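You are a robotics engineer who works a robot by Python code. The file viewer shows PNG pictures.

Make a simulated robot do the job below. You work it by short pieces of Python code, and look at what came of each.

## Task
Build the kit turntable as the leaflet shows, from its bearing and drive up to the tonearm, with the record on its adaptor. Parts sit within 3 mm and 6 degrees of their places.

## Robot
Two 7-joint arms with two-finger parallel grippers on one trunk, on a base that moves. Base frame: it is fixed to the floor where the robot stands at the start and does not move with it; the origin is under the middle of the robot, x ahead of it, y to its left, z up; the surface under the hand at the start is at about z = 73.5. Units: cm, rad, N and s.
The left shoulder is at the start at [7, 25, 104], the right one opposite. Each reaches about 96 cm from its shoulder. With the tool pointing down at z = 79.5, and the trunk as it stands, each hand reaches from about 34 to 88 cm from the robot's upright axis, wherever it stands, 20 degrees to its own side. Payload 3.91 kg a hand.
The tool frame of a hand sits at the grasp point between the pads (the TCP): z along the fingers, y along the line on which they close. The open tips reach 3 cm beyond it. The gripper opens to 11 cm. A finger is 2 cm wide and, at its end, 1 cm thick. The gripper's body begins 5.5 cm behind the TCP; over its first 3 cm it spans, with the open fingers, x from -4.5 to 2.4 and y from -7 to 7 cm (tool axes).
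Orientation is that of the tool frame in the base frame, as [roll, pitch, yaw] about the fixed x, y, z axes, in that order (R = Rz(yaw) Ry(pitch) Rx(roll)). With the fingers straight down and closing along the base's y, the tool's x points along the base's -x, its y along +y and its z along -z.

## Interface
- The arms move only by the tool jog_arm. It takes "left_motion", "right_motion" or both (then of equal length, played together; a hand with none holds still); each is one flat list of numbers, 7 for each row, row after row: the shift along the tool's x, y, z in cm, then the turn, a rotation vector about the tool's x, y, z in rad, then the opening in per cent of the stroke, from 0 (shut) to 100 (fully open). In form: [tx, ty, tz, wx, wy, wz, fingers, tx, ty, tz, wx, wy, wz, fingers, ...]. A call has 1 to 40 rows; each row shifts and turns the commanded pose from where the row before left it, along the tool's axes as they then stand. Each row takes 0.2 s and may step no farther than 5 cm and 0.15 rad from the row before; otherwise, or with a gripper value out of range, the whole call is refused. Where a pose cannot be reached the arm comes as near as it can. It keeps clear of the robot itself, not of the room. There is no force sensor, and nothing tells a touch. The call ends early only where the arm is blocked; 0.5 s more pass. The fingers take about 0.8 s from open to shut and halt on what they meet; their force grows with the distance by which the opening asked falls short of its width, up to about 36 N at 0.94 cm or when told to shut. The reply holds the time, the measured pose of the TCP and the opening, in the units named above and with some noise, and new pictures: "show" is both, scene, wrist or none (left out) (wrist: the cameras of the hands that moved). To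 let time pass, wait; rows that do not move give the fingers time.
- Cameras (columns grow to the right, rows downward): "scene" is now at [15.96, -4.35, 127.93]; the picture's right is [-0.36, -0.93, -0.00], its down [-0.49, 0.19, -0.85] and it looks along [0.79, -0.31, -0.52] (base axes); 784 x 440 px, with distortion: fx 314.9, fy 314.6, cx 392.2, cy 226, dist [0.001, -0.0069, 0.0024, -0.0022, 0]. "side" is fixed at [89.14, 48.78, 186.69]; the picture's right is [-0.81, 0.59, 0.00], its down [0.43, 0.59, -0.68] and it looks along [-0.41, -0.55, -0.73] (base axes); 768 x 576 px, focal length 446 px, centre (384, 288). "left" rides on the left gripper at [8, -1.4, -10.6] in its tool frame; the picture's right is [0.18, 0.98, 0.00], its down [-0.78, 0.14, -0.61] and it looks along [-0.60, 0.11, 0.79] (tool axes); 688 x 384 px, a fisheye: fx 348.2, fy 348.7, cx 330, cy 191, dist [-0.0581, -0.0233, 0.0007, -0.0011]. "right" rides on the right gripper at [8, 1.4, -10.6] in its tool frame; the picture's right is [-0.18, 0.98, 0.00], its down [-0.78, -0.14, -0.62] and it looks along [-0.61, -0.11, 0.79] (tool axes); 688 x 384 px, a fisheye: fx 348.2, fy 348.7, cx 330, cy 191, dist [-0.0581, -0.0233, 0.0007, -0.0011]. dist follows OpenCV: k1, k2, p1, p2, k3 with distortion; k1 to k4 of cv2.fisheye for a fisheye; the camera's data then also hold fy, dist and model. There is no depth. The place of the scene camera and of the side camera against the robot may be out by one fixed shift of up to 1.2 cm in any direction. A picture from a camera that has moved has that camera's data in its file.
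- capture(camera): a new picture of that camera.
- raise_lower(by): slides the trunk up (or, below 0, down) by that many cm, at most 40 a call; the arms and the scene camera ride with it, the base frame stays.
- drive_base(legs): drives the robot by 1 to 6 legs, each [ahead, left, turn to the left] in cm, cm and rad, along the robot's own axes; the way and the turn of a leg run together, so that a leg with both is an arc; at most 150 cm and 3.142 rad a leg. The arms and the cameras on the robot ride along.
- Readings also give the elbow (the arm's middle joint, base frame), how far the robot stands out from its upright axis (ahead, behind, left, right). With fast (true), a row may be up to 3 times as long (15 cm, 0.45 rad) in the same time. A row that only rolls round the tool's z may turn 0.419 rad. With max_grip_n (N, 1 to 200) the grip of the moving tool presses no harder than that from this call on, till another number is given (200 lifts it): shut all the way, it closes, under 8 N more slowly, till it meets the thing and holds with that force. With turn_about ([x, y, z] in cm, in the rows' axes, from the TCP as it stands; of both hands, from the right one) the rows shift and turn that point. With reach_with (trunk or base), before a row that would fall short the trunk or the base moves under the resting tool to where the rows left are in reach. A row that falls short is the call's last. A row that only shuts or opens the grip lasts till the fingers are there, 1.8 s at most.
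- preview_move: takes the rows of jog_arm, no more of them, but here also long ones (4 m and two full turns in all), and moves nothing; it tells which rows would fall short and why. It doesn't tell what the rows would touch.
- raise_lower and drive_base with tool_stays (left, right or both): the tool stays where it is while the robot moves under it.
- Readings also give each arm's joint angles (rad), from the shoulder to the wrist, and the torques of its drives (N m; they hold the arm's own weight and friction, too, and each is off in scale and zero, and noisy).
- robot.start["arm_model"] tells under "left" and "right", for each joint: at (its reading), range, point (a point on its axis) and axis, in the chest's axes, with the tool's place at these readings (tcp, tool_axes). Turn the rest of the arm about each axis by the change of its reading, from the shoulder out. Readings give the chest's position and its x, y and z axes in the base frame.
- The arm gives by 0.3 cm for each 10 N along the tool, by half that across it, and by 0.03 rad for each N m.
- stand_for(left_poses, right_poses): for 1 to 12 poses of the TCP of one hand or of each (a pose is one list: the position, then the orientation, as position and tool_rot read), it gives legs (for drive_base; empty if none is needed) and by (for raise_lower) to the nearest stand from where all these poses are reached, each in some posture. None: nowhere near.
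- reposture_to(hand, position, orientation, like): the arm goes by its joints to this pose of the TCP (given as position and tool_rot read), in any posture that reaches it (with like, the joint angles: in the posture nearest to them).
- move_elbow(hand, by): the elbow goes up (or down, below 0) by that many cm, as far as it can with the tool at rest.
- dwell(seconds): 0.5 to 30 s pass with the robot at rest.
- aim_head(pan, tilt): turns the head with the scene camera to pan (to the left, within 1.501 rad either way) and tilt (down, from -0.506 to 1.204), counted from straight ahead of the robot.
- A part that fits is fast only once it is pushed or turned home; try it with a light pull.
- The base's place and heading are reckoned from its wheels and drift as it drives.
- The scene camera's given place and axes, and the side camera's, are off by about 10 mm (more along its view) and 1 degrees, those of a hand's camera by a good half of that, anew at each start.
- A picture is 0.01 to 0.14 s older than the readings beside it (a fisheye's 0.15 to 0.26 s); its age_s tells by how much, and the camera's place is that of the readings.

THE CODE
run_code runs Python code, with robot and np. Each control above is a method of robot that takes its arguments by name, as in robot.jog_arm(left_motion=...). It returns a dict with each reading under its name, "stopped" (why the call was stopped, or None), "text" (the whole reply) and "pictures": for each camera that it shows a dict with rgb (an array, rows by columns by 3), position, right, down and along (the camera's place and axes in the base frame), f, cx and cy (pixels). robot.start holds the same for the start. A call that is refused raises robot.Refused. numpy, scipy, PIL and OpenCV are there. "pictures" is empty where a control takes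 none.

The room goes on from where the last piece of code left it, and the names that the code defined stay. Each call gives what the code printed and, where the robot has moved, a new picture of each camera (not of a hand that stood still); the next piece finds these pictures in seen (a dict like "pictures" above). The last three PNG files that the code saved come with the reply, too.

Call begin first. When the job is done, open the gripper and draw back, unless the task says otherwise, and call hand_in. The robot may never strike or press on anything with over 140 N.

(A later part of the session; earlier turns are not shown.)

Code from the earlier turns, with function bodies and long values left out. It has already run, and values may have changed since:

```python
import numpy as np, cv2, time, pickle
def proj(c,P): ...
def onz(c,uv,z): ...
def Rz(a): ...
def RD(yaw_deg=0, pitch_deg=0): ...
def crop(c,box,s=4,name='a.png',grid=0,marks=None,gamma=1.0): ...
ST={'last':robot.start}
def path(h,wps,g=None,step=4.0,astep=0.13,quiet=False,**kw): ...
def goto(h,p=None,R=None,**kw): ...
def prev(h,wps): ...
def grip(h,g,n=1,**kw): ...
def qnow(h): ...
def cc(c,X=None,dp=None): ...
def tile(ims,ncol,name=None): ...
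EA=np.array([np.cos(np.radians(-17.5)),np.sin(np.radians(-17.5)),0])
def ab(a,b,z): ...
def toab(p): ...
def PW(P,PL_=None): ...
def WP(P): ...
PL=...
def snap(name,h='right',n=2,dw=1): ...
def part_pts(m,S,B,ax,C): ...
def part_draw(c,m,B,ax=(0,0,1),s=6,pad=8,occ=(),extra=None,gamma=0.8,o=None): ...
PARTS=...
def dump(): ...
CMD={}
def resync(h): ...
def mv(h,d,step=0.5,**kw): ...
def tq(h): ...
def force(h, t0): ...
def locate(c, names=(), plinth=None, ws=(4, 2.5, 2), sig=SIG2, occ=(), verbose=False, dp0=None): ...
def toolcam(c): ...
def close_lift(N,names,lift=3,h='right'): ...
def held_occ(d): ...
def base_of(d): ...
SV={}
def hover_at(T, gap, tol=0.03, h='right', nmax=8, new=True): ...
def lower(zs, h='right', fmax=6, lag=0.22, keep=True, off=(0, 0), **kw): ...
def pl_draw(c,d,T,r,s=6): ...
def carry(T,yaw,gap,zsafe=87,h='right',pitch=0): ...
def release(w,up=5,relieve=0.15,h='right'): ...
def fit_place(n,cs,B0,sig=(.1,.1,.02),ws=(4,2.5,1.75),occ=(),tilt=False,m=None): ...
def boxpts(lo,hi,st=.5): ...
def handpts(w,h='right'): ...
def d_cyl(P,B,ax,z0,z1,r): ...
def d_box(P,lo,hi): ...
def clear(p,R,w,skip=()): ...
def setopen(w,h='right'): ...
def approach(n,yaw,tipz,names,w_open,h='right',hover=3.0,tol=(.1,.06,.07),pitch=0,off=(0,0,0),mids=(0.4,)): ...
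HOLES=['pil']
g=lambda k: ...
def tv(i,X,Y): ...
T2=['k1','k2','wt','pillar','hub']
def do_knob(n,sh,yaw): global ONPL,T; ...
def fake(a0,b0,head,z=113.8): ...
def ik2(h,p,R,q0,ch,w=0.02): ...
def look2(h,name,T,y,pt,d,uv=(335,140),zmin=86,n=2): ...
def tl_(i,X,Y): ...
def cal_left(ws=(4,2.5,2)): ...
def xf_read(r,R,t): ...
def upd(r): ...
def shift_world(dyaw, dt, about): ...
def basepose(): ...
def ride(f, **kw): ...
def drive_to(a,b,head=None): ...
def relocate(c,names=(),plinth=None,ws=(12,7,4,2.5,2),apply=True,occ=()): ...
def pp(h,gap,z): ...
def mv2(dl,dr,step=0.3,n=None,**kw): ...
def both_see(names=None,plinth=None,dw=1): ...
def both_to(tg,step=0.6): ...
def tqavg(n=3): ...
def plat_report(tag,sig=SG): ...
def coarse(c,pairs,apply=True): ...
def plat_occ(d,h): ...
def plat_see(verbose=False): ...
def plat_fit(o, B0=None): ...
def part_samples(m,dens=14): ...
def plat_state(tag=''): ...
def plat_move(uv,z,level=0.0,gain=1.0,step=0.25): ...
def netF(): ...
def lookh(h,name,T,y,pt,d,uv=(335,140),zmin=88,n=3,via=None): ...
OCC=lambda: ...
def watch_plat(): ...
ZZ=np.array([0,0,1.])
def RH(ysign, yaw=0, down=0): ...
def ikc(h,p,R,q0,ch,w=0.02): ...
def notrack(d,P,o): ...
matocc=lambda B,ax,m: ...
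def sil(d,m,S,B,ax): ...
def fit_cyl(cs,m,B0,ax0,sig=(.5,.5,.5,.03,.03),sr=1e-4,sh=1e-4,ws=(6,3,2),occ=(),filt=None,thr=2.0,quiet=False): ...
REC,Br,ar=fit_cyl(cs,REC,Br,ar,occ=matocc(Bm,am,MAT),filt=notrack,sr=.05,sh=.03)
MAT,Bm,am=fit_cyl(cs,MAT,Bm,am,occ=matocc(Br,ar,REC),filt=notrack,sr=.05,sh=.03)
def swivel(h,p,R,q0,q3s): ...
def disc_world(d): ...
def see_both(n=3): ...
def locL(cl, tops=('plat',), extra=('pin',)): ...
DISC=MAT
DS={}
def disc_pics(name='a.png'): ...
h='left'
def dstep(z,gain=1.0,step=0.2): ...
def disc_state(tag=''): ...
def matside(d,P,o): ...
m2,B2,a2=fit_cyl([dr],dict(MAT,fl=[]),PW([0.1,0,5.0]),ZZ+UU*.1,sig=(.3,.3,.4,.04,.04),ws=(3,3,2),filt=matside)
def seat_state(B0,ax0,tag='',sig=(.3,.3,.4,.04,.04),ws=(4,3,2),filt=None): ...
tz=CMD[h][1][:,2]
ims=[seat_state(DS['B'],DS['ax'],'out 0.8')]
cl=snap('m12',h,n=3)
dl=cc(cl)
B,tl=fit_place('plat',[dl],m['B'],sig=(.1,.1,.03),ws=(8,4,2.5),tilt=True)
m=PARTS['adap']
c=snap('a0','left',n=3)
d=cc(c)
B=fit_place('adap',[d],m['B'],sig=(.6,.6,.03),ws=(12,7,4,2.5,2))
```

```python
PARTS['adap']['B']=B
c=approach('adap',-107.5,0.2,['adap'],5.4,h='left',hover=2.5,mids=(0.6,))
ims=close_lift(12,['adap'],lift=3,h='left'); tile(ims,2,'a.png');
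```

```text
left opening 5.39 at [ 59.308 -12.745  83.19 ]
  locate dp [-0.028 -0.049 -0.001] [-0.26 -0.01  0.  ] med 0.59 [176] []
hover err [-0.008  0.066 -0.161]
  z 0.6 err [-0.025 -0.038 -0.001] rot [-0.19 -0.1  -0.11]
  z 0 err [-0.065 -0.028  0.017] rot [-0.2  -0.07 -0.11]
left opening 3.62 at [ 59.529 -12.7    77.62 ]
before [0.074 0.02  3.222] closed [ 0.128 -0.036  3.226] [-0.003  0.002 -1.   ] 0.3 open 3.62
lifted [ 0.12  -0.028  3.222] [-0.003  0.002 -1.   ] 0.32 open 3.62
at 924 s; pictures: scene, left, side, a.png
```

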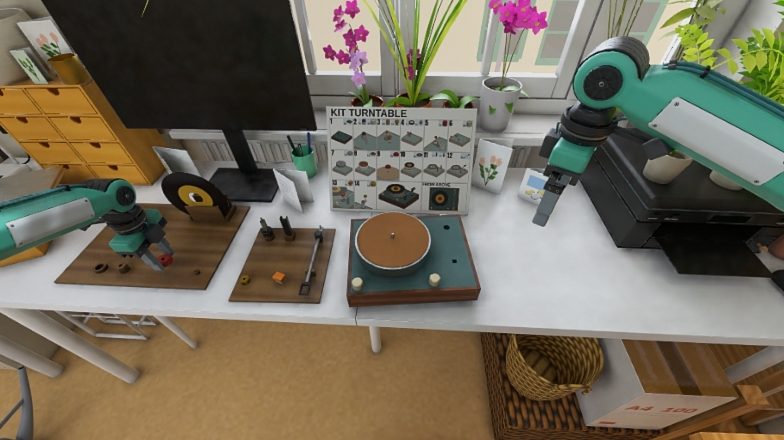

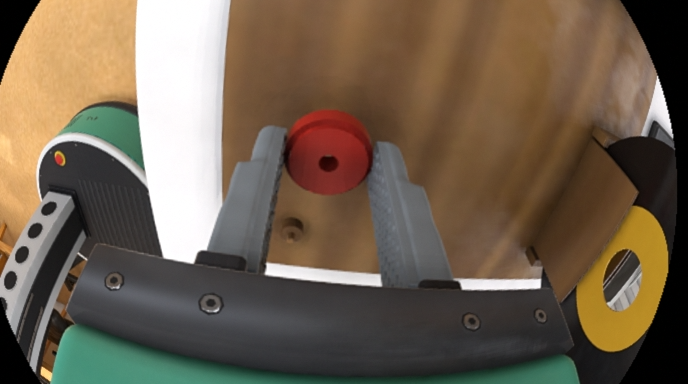

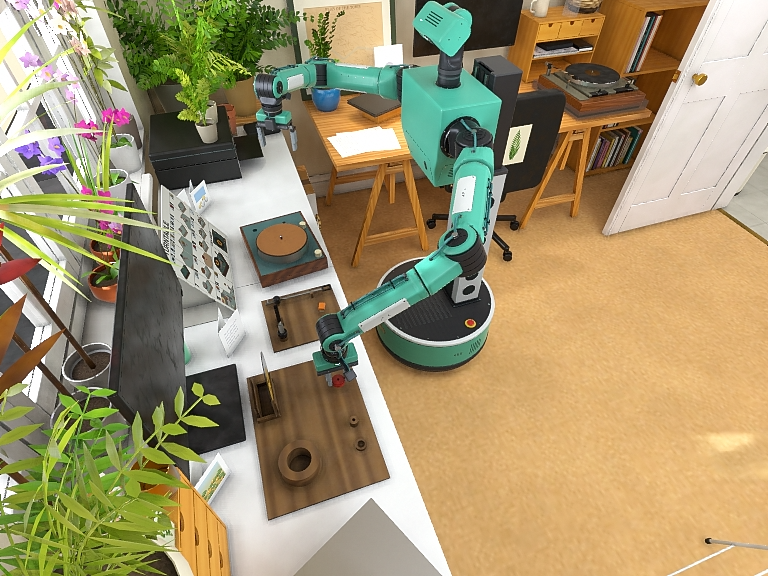

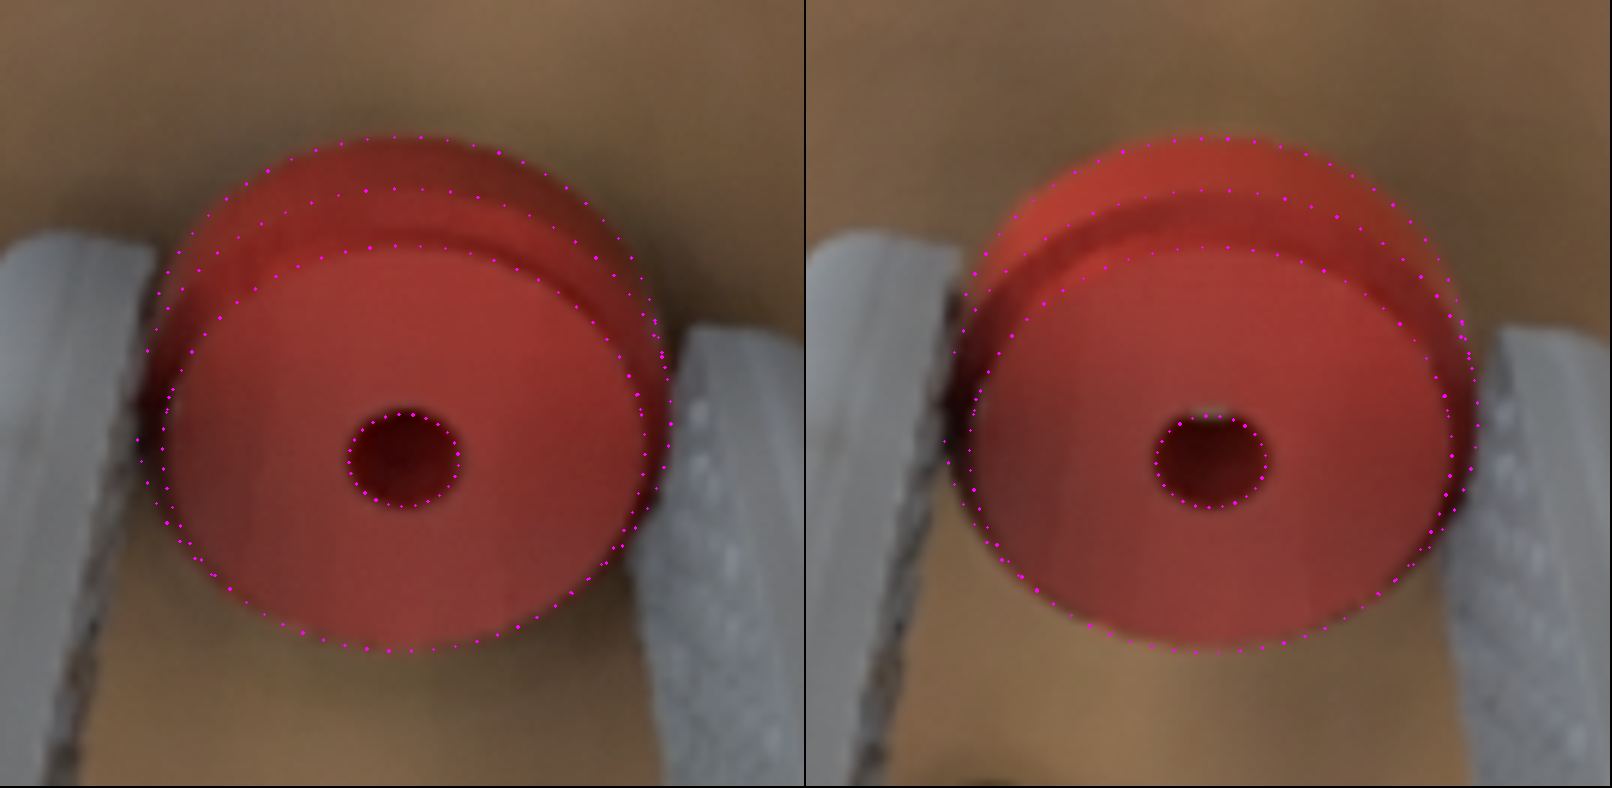

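```python
h='left'
carry(PW([0,-3.5,4.635]),-101,3.0,zsafe=90,h=h)
def meas_stack(h,held=True,top='pin',n=3):
    c=snap(None,h,n=n); occ=(held_occ(cc(c)) if held else [])
    d=locate(c,['k1','k2'],HOLES,occ=occ+OCC(),ws=(6,4,2.5,2),sig=np.array([.15,.15,.08,.0015,.0015,.0015]),verbose=True)
    m2,B2,a2=fit_cyl([d],PARTS['mat'],PARTS['mat']['B'],ZZ,sig=(.2,.2,.03,.01,.01),ws=(5,3,2),occ=occ,filt=matside); print('mat',WP(B2),np.degrees(a2@Rz(PL[3]))[:2])
    return c,d,B2,a2,occ
c,d,B2,a2,occ=meas_stack(h); PARTS['mat']['B']=B2
PIN2=dict(zs=[0,1.22],rs=[0.34],fl=[(0,0.385)],skip=((0,0),(0,1)))
Bp=fit_place(None,[d],B2+[0,0,.3],sig=(.1,.1,.01),ws=(3,2),m=PIN2,occ=occ); print('pin',WP(Bp))
part_draw(d,PARTS['mat'],B2,a2,s=3,pad=30,occ=occ).save('a.png'); part_draw(d,PIN2,Bp,s=14,pad=18).save('b.png')
```

```text
left at [ 45.864 -72.651  90.46 ] err [ 0.035 -0.137 -0.044] deg [0.08 0.13 0.15] open 3.62
  locate dp [ 0.004 -0.023 -0.012] [-0.01  0.06  0.13] med 0.21 [79] [('f', 17), ('b', 7), ('r', 20)]
pts [89] med 0.15
mat [-0.012  0.019  4.427] [0.08  0.219]
pin [-0.038  0.053  4.727]
at 932 s; pictures: scene, left, side, a.png, b.png
```

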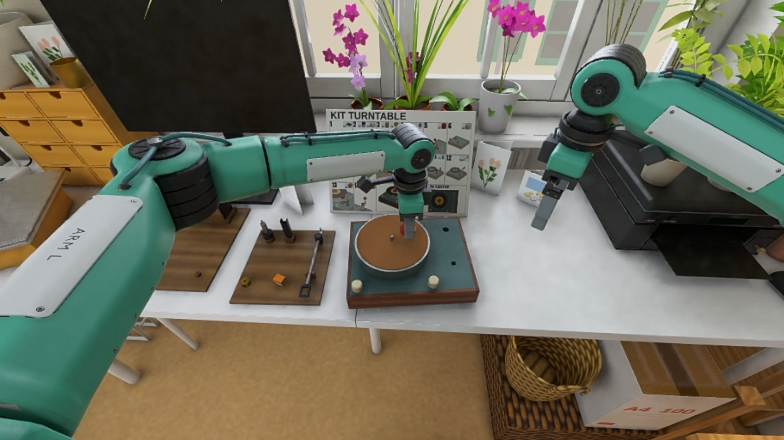

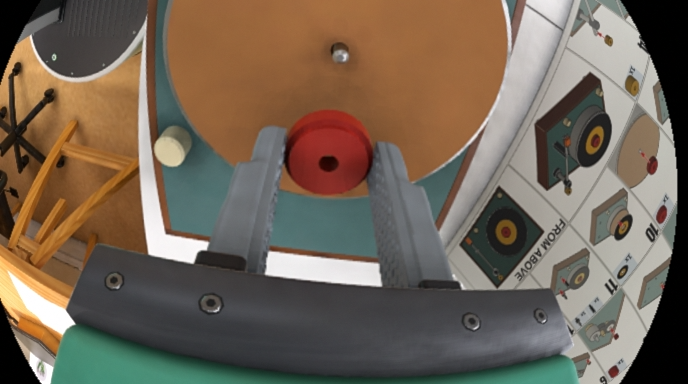

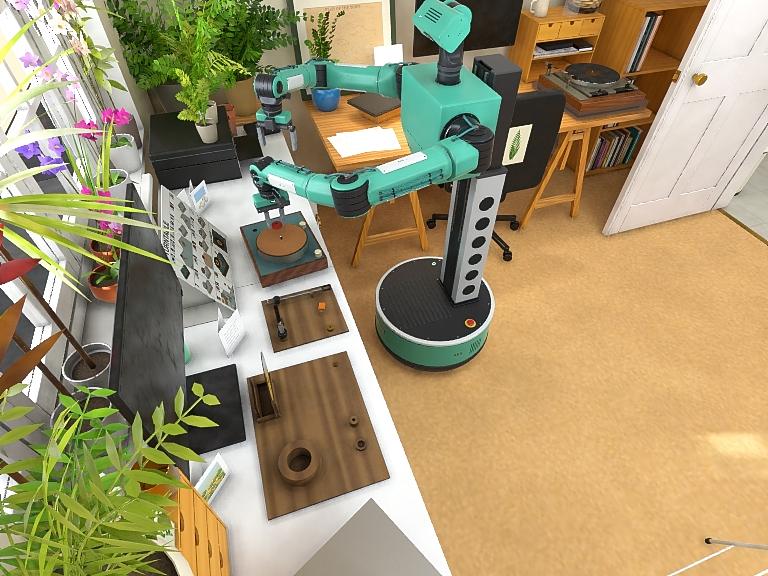

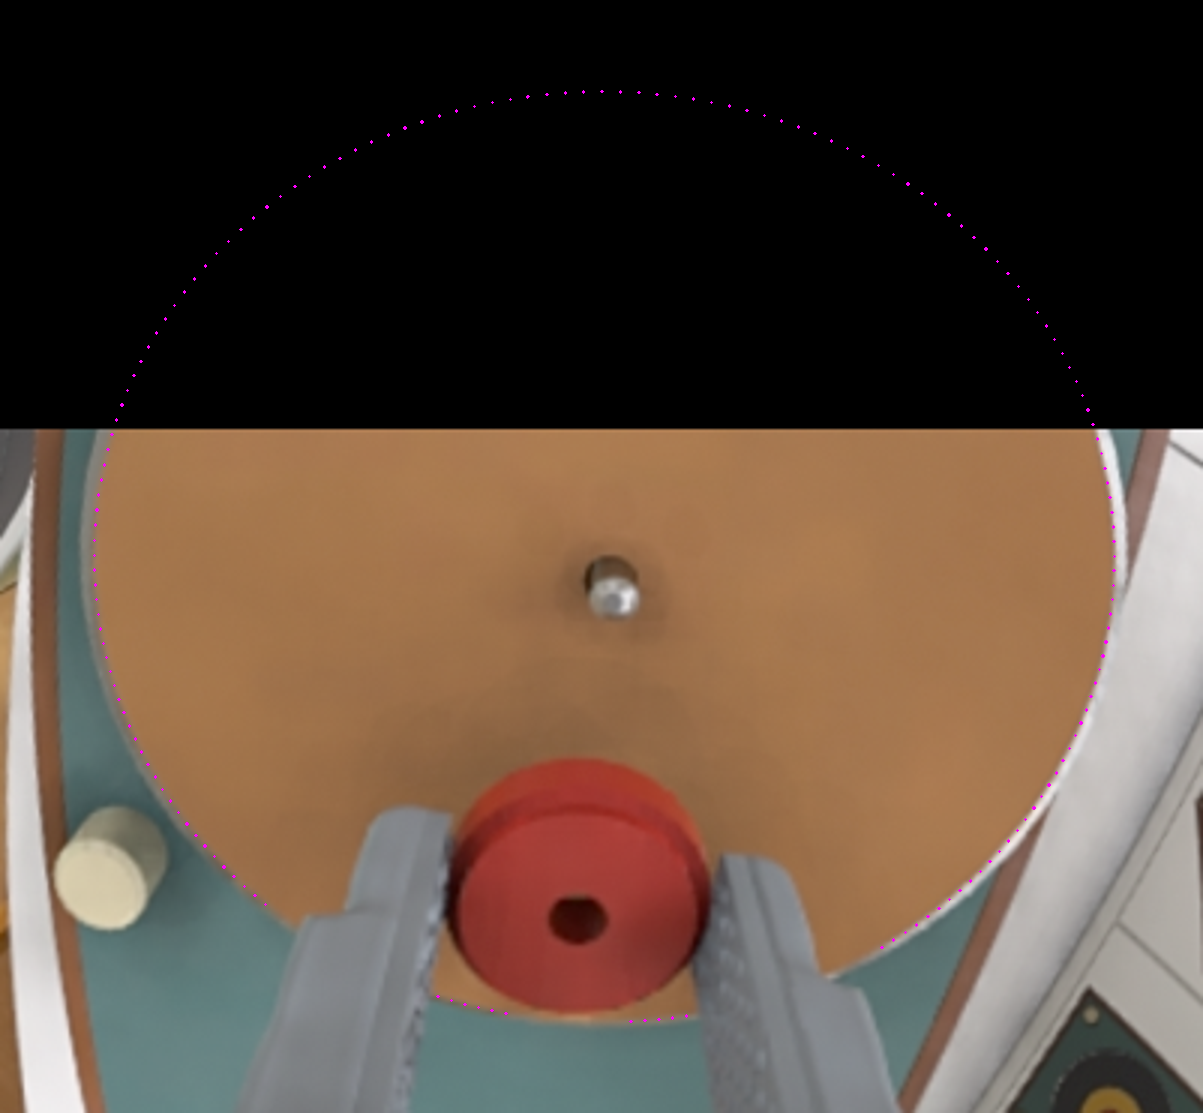

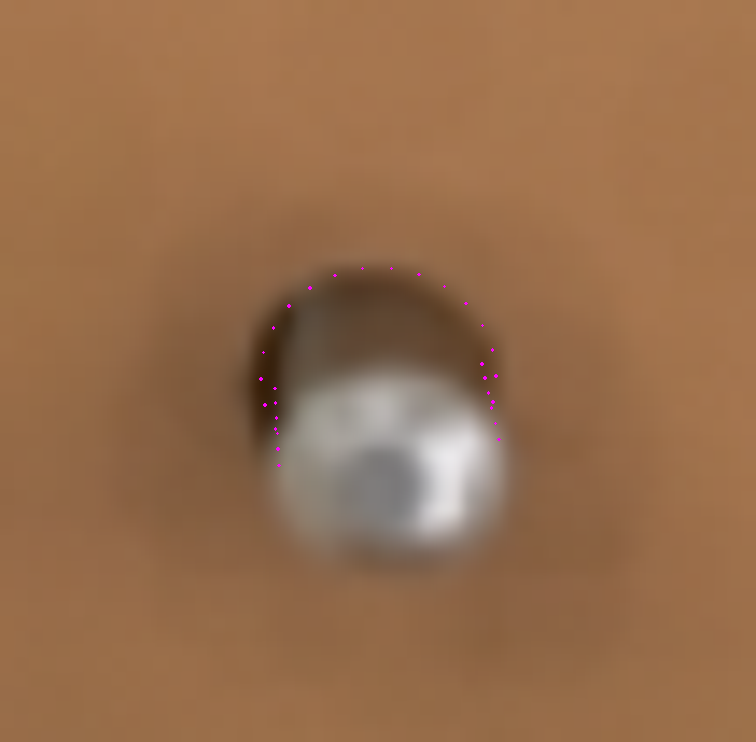

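```python
S=part_samples(PIN2,22); uv=proj(d,part_pts(PIN2,S,Bp,(0,0,1),d['position'])[0]); lo=np.floor(uv.min(0)-18)
for px,z in [((392,466),5.87),((386,487),6.1)]: print(WP(onz(d,lo+np.array(px)/14-.5,PL[2]+z)))
m2,B2,a2=fit_cyl([d],PARTS['mat'],np.r_[B2[:2],PL[2]+4.335],ZZ,sig=(.2,.2,.001,.001,.001),sr=.1,ws=(3,2),occ=occ,filt=matside); print('mat',WP(B2),m2['rs']); PARTS['mat']=dict(m2,B=B2)
T=onz(d,lo+np.array((392,466))/14-.5,PL[2]+5.87); T[2]=PL[2]+4.635; print('T',WP(T))
ONPL=['k1','k2','mat']
def see_pl(h='right',held=True,verbose=False,n=2):
    c=snap(None,h,n=n); occ=held_occ(cc(c)) if held else []
    d=locate(c,ONPL,HOLES,occ=list(occ)+XOCC,verbose=verbose,ws=(3,2.5,2)); return c,d
XOCC=[(PARTS['plat']['B'],(0,0,1),-.2,3.3,9.25)]
mv(h,T+[0,0,3.0]-base_of(d),0.7)
c,d=hover_at(T,1.85,tol=0.035,h=h)
pl_draw(c,d,T+[0,0,1.25],.34,s=6).save('a.png')
```

```text
[-0.032  0.043  5.87 ]
[-0.056  0.032  6.1  ]
pts [89] med 0.12
mat [-0.012 -0.009  4.335] [np.float64(8.591266049781549)]
T [-0.032  0.043  4.635]
  locate dp [-0.138 -0.042 -0.074] [-0.08  0.11  0.18] med 0.29 [78, 120] [('pil', 15), ('f', 29), ('b', 8)]
  base-target [0.14  0.095 2.912] tilt [ 0.22 -0.18]
  base-target [-0.017 -0.023  2.189] tilt [ 0.24 -0.21]
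  base-target [-0.124 -0.067  1.88 ] tilt [ 0.23 -0.22]
  base-target [-0.09   0.049  1.877] tilt [ 0.24 -0.25]
  base-target [-0.018 -0.051  1.874] tilt [ 0.23 -0.22]
  base-target [-0.009 -0.048  1.876] tilt [ 0.23 -0.23]
  base-target [-0.009 -0.047  1.877] tilt [ 0.23 -0.23]
  base-target [-0.012 -0.048  1.874] tilt [ 0.23 -0.22]
  base-target [0.009 0.058 1.774] tilt [ 0.21 -0.25]
at 942 s; pictures: scene, left, side, a.png
```

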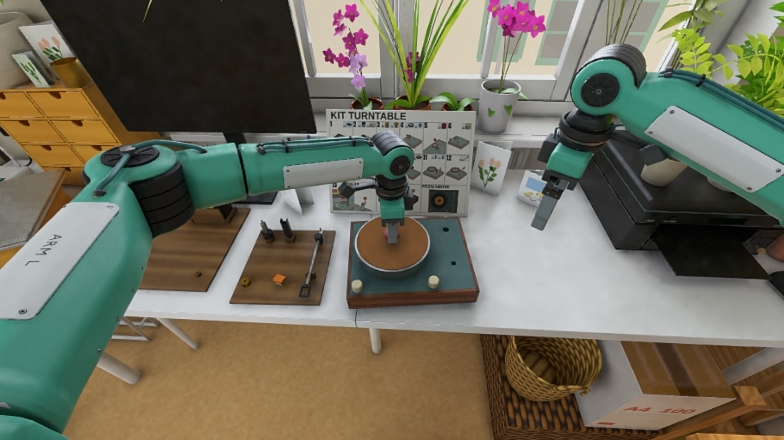

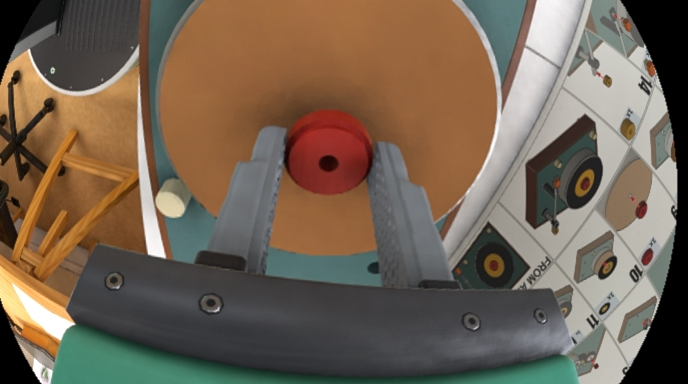

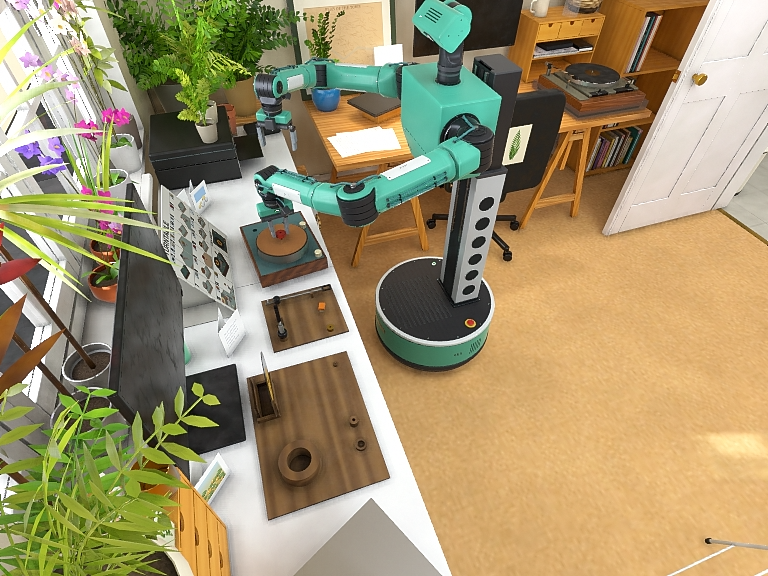

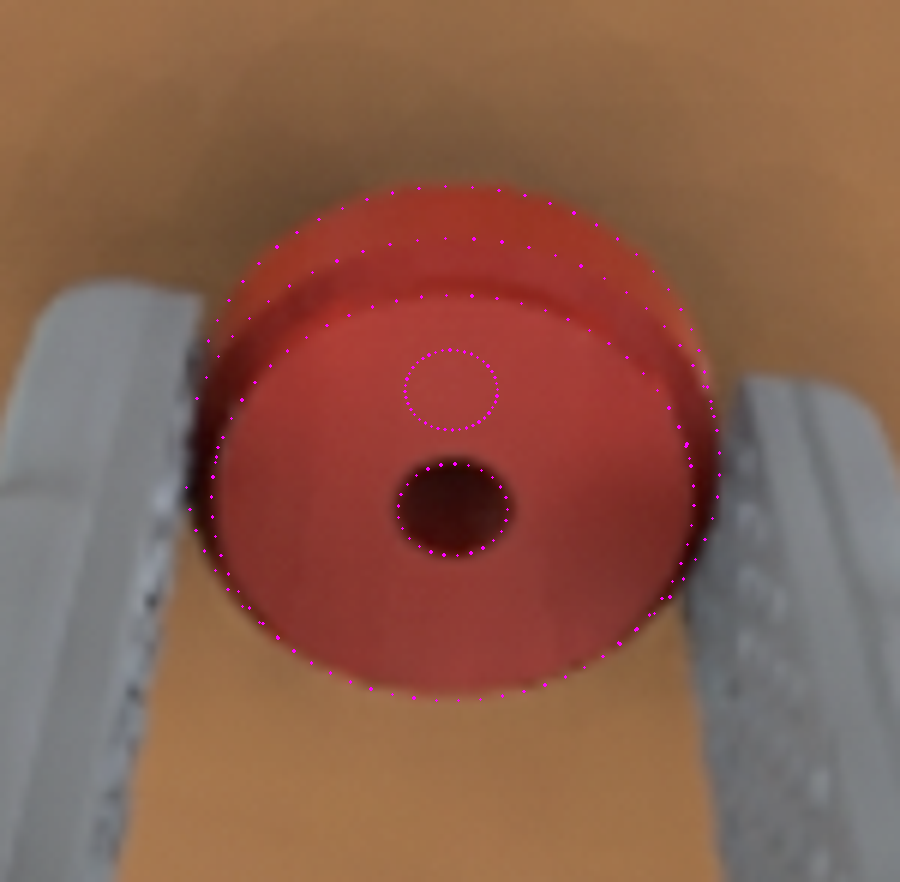

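```python
ok=lower([1.35,1.0,0.6,0.25,0.05],h=h,fmax=4); print(ok)
pl_draw(SV['c'],SV['d'],T+[0,0,1.25],.34,s=6).save('a.png')
```

```text
aim 1.35 base [0.037 0.107 1.363] F [-0.1  0.1  0.3] slip [ 0.02 -0.   -0.03]
  aim 1.00 base [0.02  0.016 0.96 ] F [-0.1 -0.2  0.3] slip [ 0.03 -0.   -0.05]
  aim 0.60 base [ 0.028 -0.026  0.61 ] F [-0.3  0.   0.2] slip [ 0.03 -0.   -0.05]
  aim 0.25 base [0.057 0.017 0.228] F [-0.1 -0.4 -0.6] slip [ 0.03 -0.   -0.06]
  aim 0.05 base [0.062 0.016 0.09 ] F [-0.5 -0.  -0.1] slip [ 0.02  0.   -0.04]
True
at 948 s; pictures: scene, left, side, a.png
```

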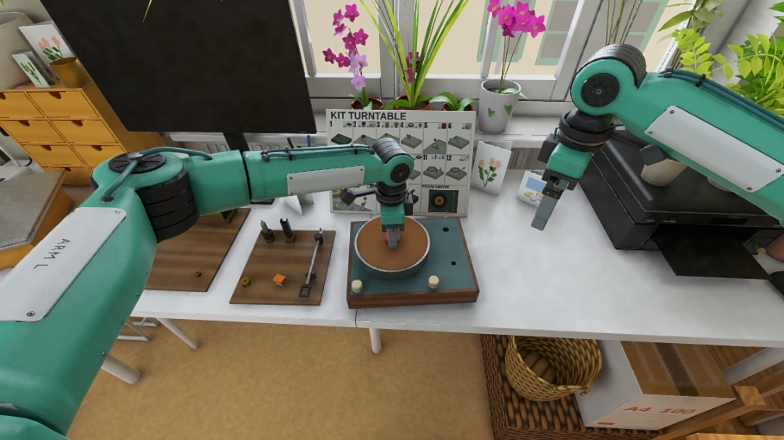

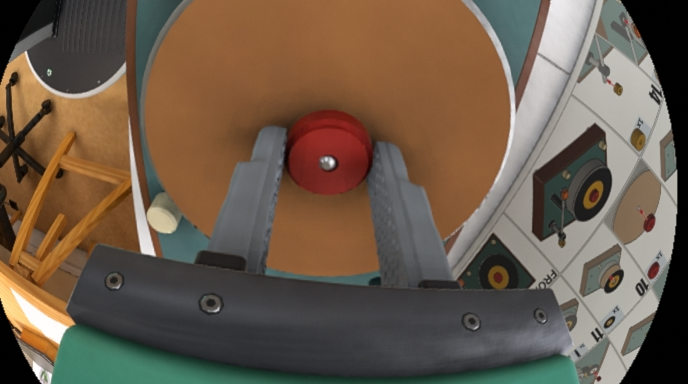

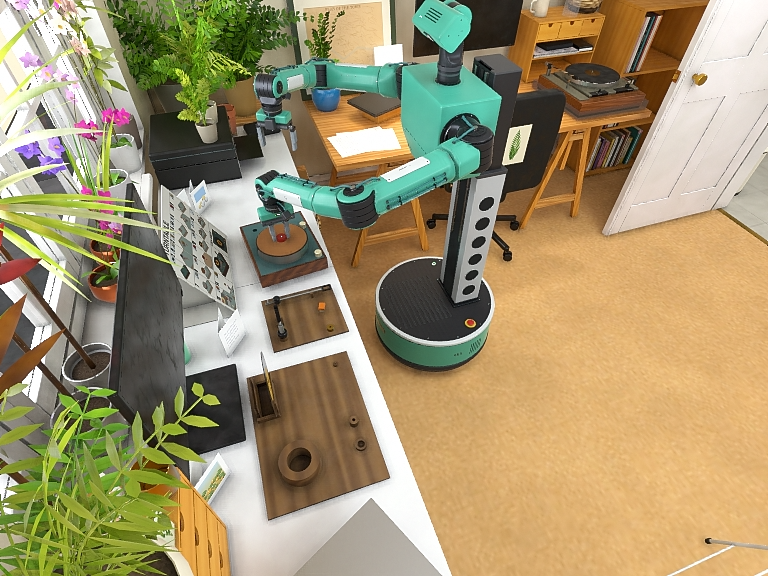

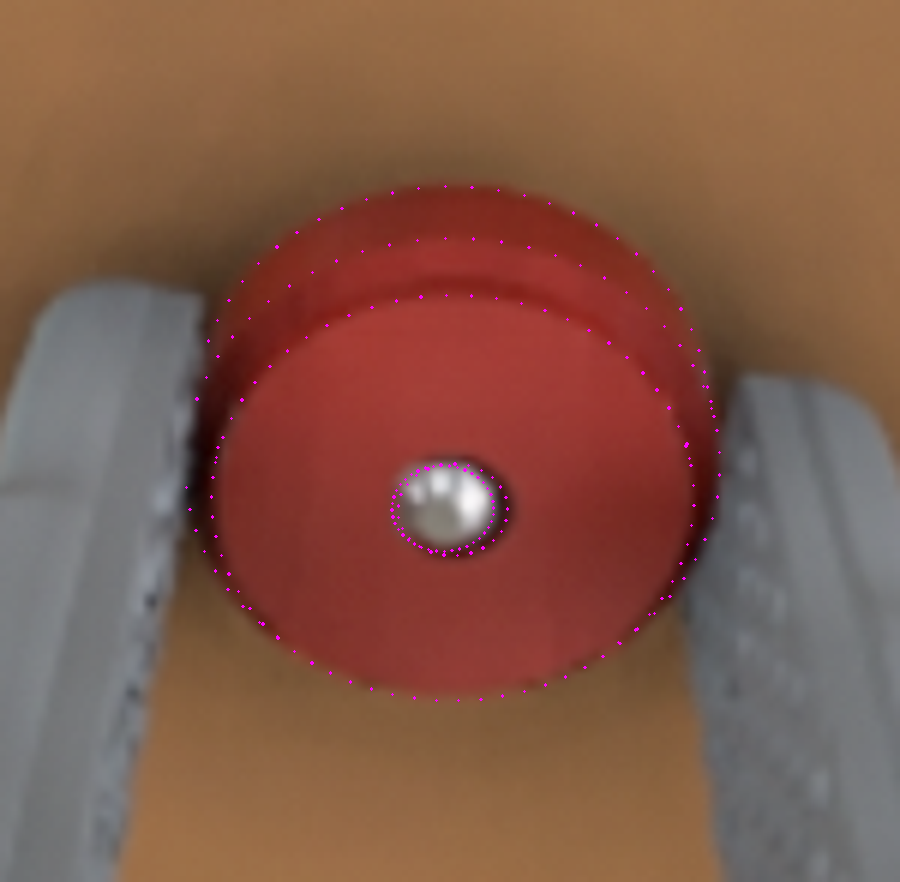

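```python
release(5.2,up=5,relieve=0,h=h)
c,d,B2,a2,occ=meas_stack(h,held=False); PARTS['mat']['B']=np.r_[B2[:2],PL[2]+4.335]
Ba=fit_place('adap',[d],T,sig=(.15,.15,.08)); print('adaptor',WP(Ba)); PARTS['adap']['B']=np.r_[Ba[:2],PL[2]+4.635]; T1=['hold','ring']; dump()
part_draw(d,PARTS['adap'],Ba,s=8,pad=25).save('a.png')
```

```text
left opening 5.24 at [ 46.649 -68.96   87.61 ]
  locate dp [-0.133 -0.098  0.092] [-0.02  0.01  0.18] med 0.18 [53] [('pil', 32), ('f', 21), ('b', 9), ('r', 18)]
pts [117] med 0.14
mat [-0.05   0.033  4.336] [-0.256  0.45 ]
adaptor [-0.016  0.08   4.638]
at 952 s; pictures: scene, left, side, a.png
```

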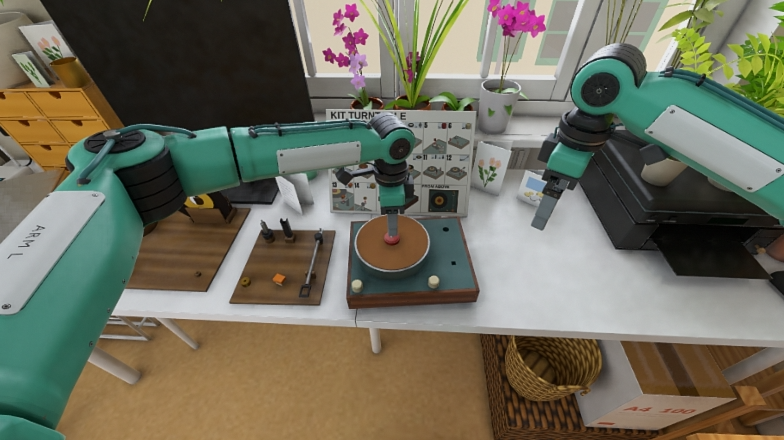

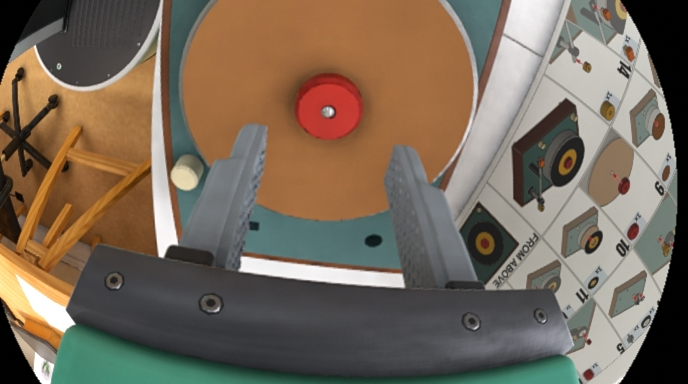

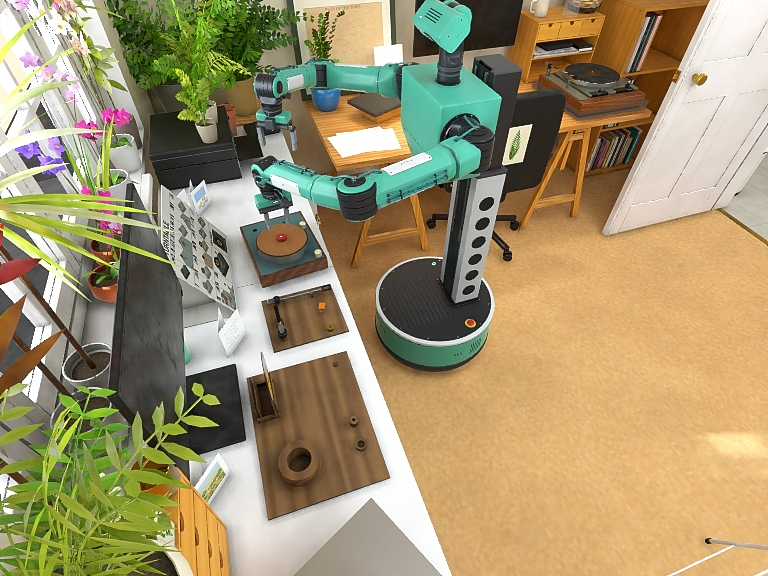

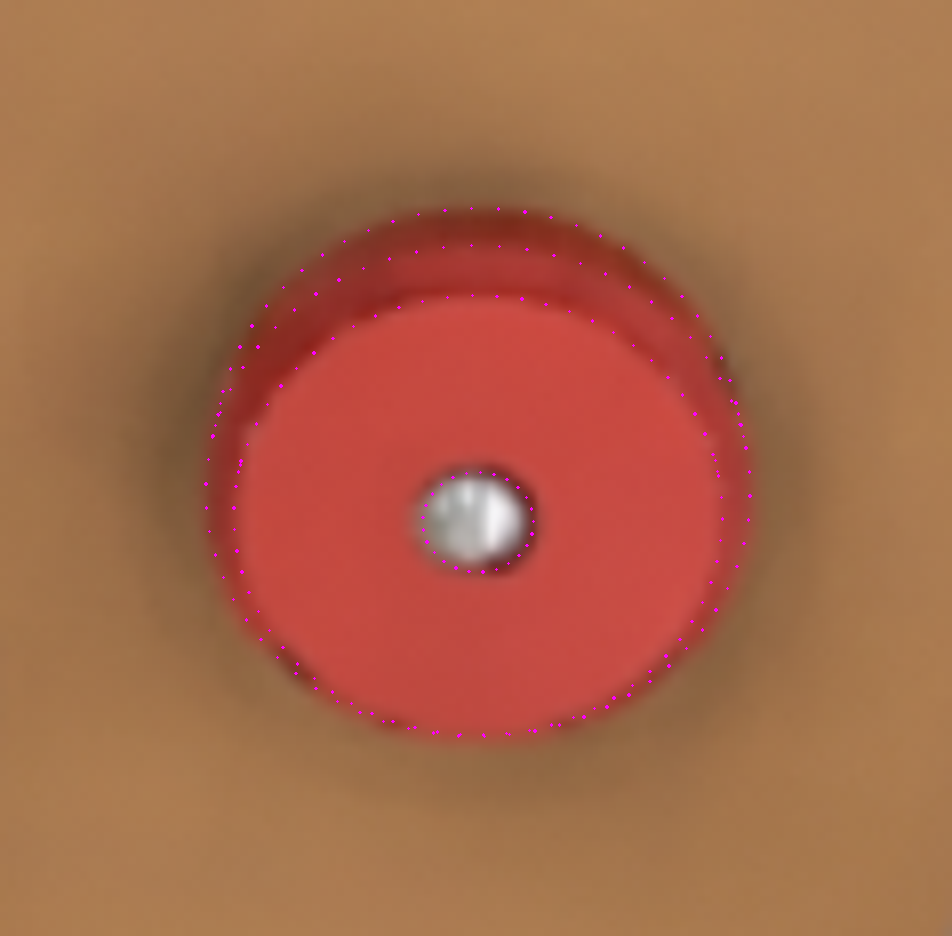

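```python
path('left',[(PW([0,0,20]),None),(ab(60,-36,103),RD(-80,0))],step=3)
setopen(11,'left')
r=drive_to(6,-28)
c=snap('r0','left',n=3); d=relocate(c,T2,ws=(9,6,4,2.5,2))
setopen(2.5,'left')
cs=[cc(c)]
for nm,a,b,z in [('r1',72,9,100),('r2',79.4,8,100),('r3',84,8,100)]:
    goto('left',ab(a,b,z),RD(-107.5,0)); c=snap(nm,'left',n=3); cs.append(cc(c))
REC2,Br,ar=fit_cyl(cs,REC,Br,ar,filt=notrack,sr=.05,sh=.03); print('rec',toab(Br),toab(ar),REC2)
tile([part_draw(d,REC2,Br,ar,s=3,pad=20) for d in cs[1:]],3,'a.png');
```

```text
left at [ 46.498 -52.15  102.9  ] err [ 0.1    0.226 -0.1  ] deg [-0.19  0.06  0.12] open 5.24
left opening 10.96 at [ 46.447 -52.189 102.71 ]
base ab [  5.54 -28.23] heading -17.22 chest z 119.05 [('right', array([ 0.59,  0.12, -0.17])), ('left', array([ 0.49,  0.03, -0.17]))]
  locate dp [-0.098  0.376  0.098] [-0.03 -0.13  0.02] med 0.43 [91, 195, 88] []
left opening 2.5 at [ 61.404 -27.139 102.92 ]
left at [ 71.73  -12.684  99.76 ] err [ 0.356  0.383 -0.24 ] deg [-0.14 -0.05  0.32] open 2.5
left at [ 78.22  -15.958  99.71 ] err [ 0.089  0.288 -0.29 ] deg [-0.05  0.23  0.32] open 2.5
left at [ 82.548 -17.697  99.98 ] err [ 0.03  -0.068 -0.02 ] deg [-0.16  0.26  0.32] open 2.5
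pts [156, 96, 114, 108] med 0.49
rec [78.157  4.367 83.224] [1.    0.007 0.001] {'zs': [0, np.float64(0.07998909777717257)], 'rs': [np.float64(8.821143763585471)], 'fl': [(0, np.float64(4.525748420108502)), (0, np.float64(1.8190068476952161)), (1, np.float64(4.456651618444613)), (1, np.float64(1.8431925081355978))], 'skip': [(0, 2)]}
at 965 s; pictures: scene, right, left, side, a.png
```

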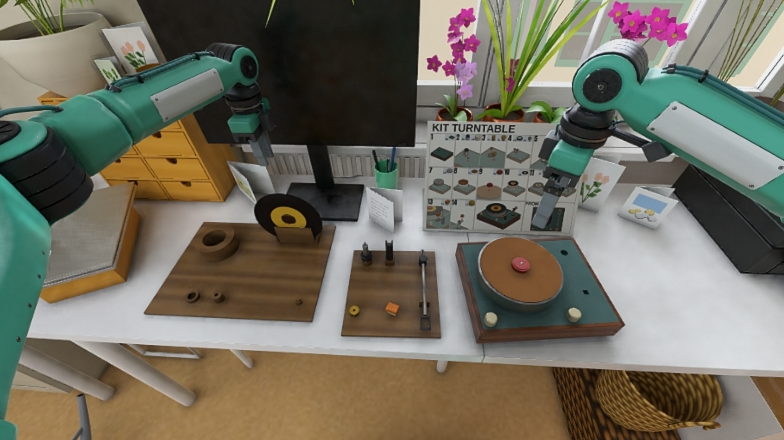

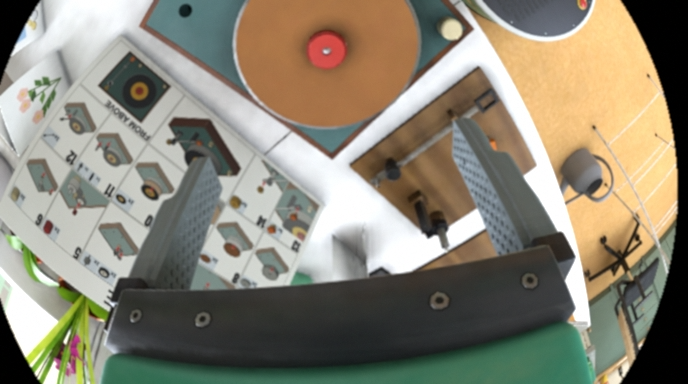

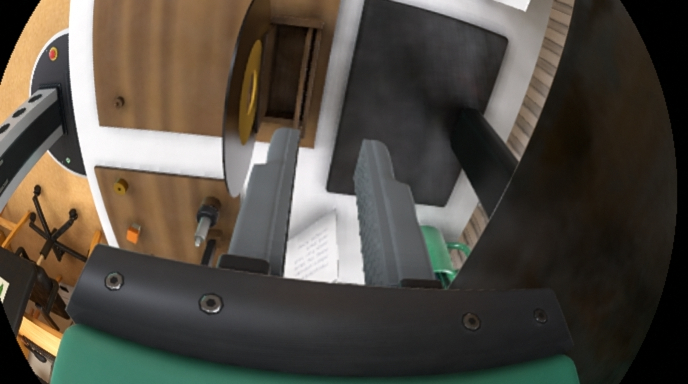

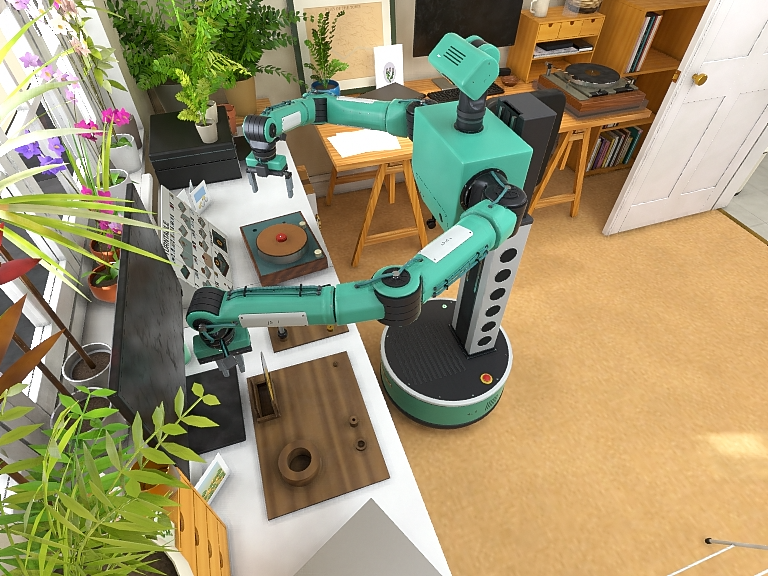

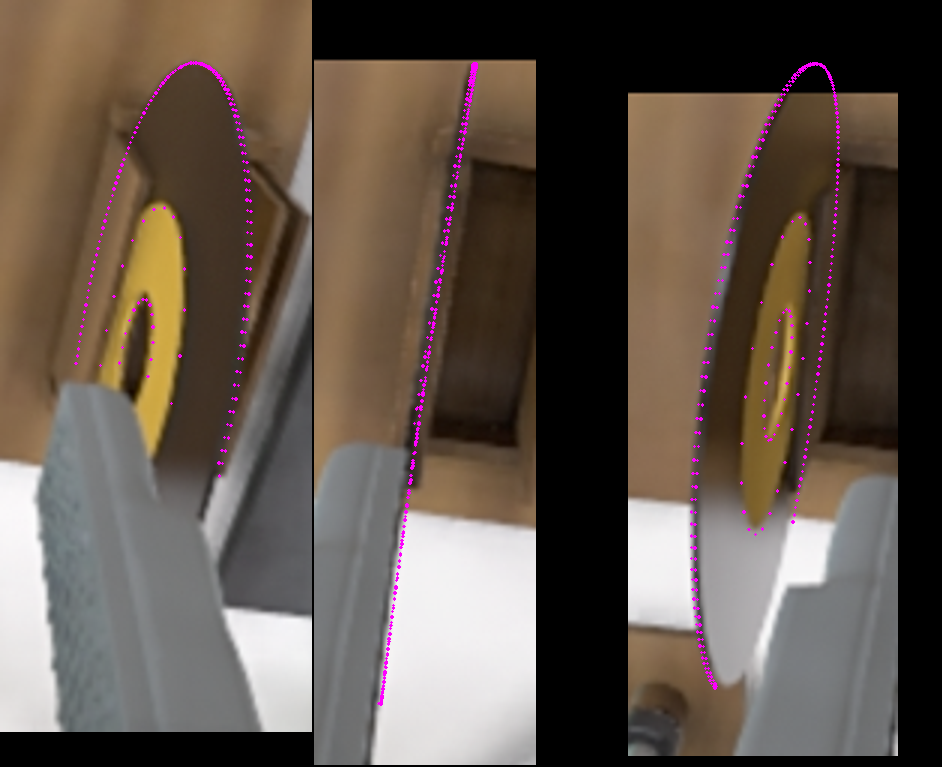

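```python
REC=dict(zs=[0,.18],rs=[8.73],fl=[(0,4.5),(0,1.88),(1,4.5),(1,1.88)],skip=[(0,2)])
_,Br,ar=fit_cyl(cs,REC,ab(78.12,4.3,83.3),EA,sig=(.2,.2,.1,.005,.005),filt=notrack,ws=(4,2.5,2)); print('rec',toab(Br),toab(ar))
top=Br+ar*.09+ZZ*8.73
path('left',[(top+[0,0,7],RD(-107.5,0)),(top+[0,0,3.04+1.0],RD(-107.5,0))],step=1.5)
def rec_look(nm):
    c=snap(nm,'left',n=3); d=cc(c)
    _,B2,a2=fit_cyl([d],REC,Br,ar,sig=(.15,.15,.1,.005,.005),filt=notrack,ws=(4,2.5,2))
    t2=B2+a2*.09+ZZ*8.73; e=d['tR_'].T@(t2-d['tp_']); print('top in tool',e,'axis in tool',d['tR_'].T@a2); return c,d,B2,a2,t2,e
c,d,B2,a2,t2,e=rec_look('r4')
part_draw(d,REC,B2,a2,s=4,pad=50).crop((0,330,700,1500)).save('a.png')
```

```text
pts [160, 103, 121, 111] med 0.56
rec [78.062  4.341 83.252] [ 1.     0.009 -0.009]
left at [ 75.983 -19.403  95.88 ] err [ 0.142 -0.043 -0.141] deg [-0.19  0.16  0.32] open 2.5
pts [131] med 0.24
top in tool [ 0.275 -0.172  4.034] axis in tool [-0.003  1.     0.003]
at 968 s; pictures: scene, left, side, a.png
```

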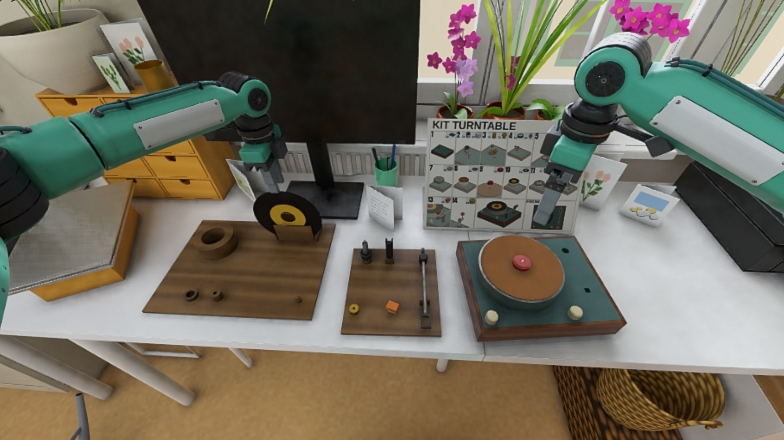

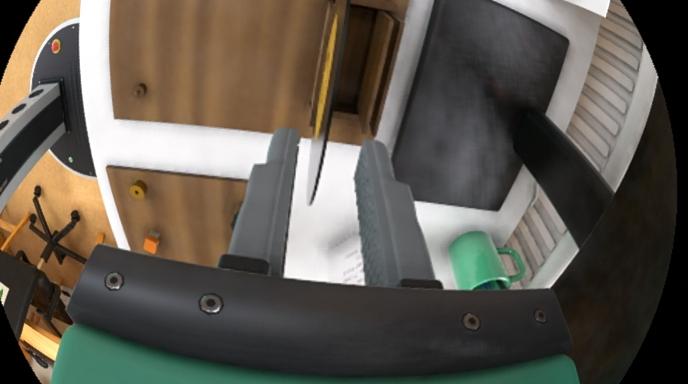

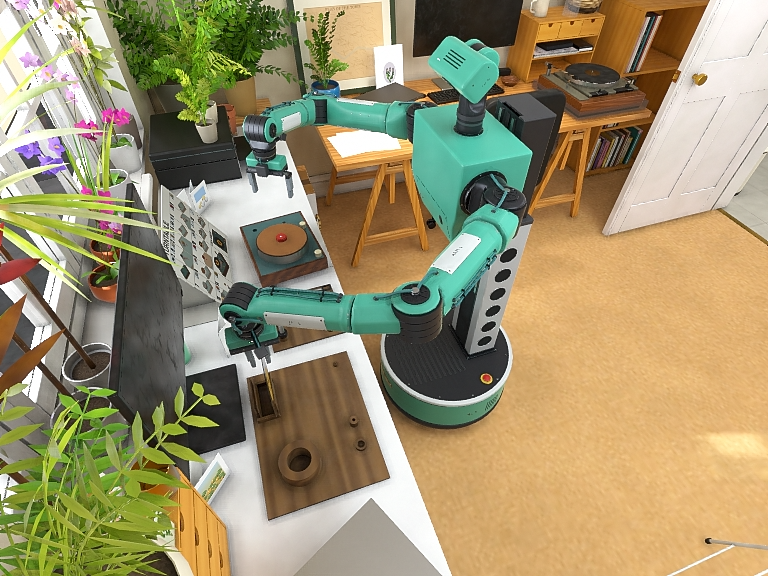

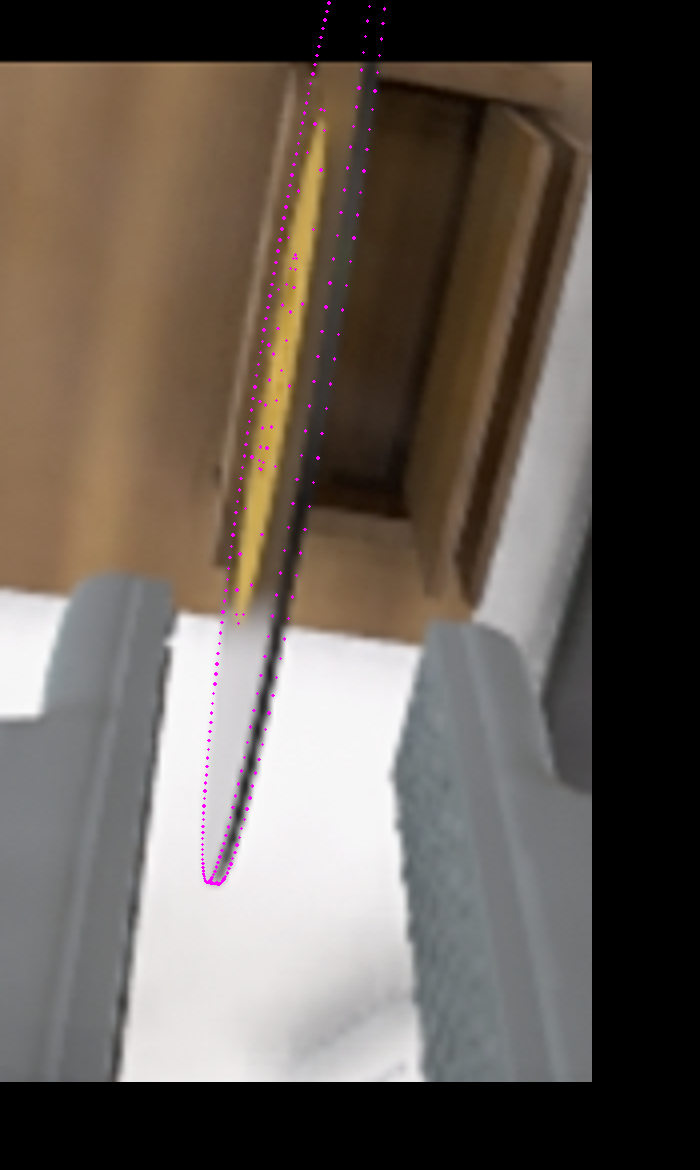

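```python
h='left'; Rt=CMD[h][1]
mv(h,Rt@np.array([0.15,e[1],e[2]-(3.04-1.35)]),0.5)
setopen(0.9,h)
c,d,B2,a2,t2,e=rec_look('r5')
if abs(e[1])>0.07:
    mv(h,Rt@np.array([0,e[1],0]),0.2); c,d,B2,a2,t2,e=rec_look('r5')
ims=[part_draw(d,REC,B2,a2,s=3,pad=50)]
if abs(e[1])<0.1:
    t0=tq(h); grip(h,0,max_grip_n=20); c=snap('r6',h,n=2,dw=2); print('F',force(h,t0).round(1),c['open'])
    mv(h,(0,0,2),0.4); c=snap('r7',h,n=2); print('F',force(h,t0).round(1),c['open'])
    MB,MA=d['tR_'].T@(B2-d['tp_']),d['tR_'].T@a2; MB[1]=-0.13
    _,MB2,MA2=fit_cyl([toolcam(c)],REC,MB,MA,sig=(.15,.15,.1,.01,.01),ws=(4,2.5,2)); print(MB,MA,'->',MB2,MA2)
    ims.append(part_draw(toolcam(c),REC,MB2,MA2,s=3,pad=50))
tile(ims,2,'a.png');
```

```text
left opening 0.8 at [ 75.785 -19.298  93.63 ]
pts [72] med 0.28
top in tool [0.099 0.066 1.722] axis in tool [-0.007  1.    -0.002]
left opening 0.1 at [ 75.825 -19.319  93.64 ]
F [-0.6  0.4 -0.3] 0.1
F [-0.6  0.1  0.4] 0.1
pts [101] med 0.31
[ 0.134 -0.13  10.453] [-0.007  1.    -0.002] -> [ 0.081 -0.015 10.46 ] [-0.002  1.    -0.016]
at 974 s; pictures: scene, left, side, a.png
```

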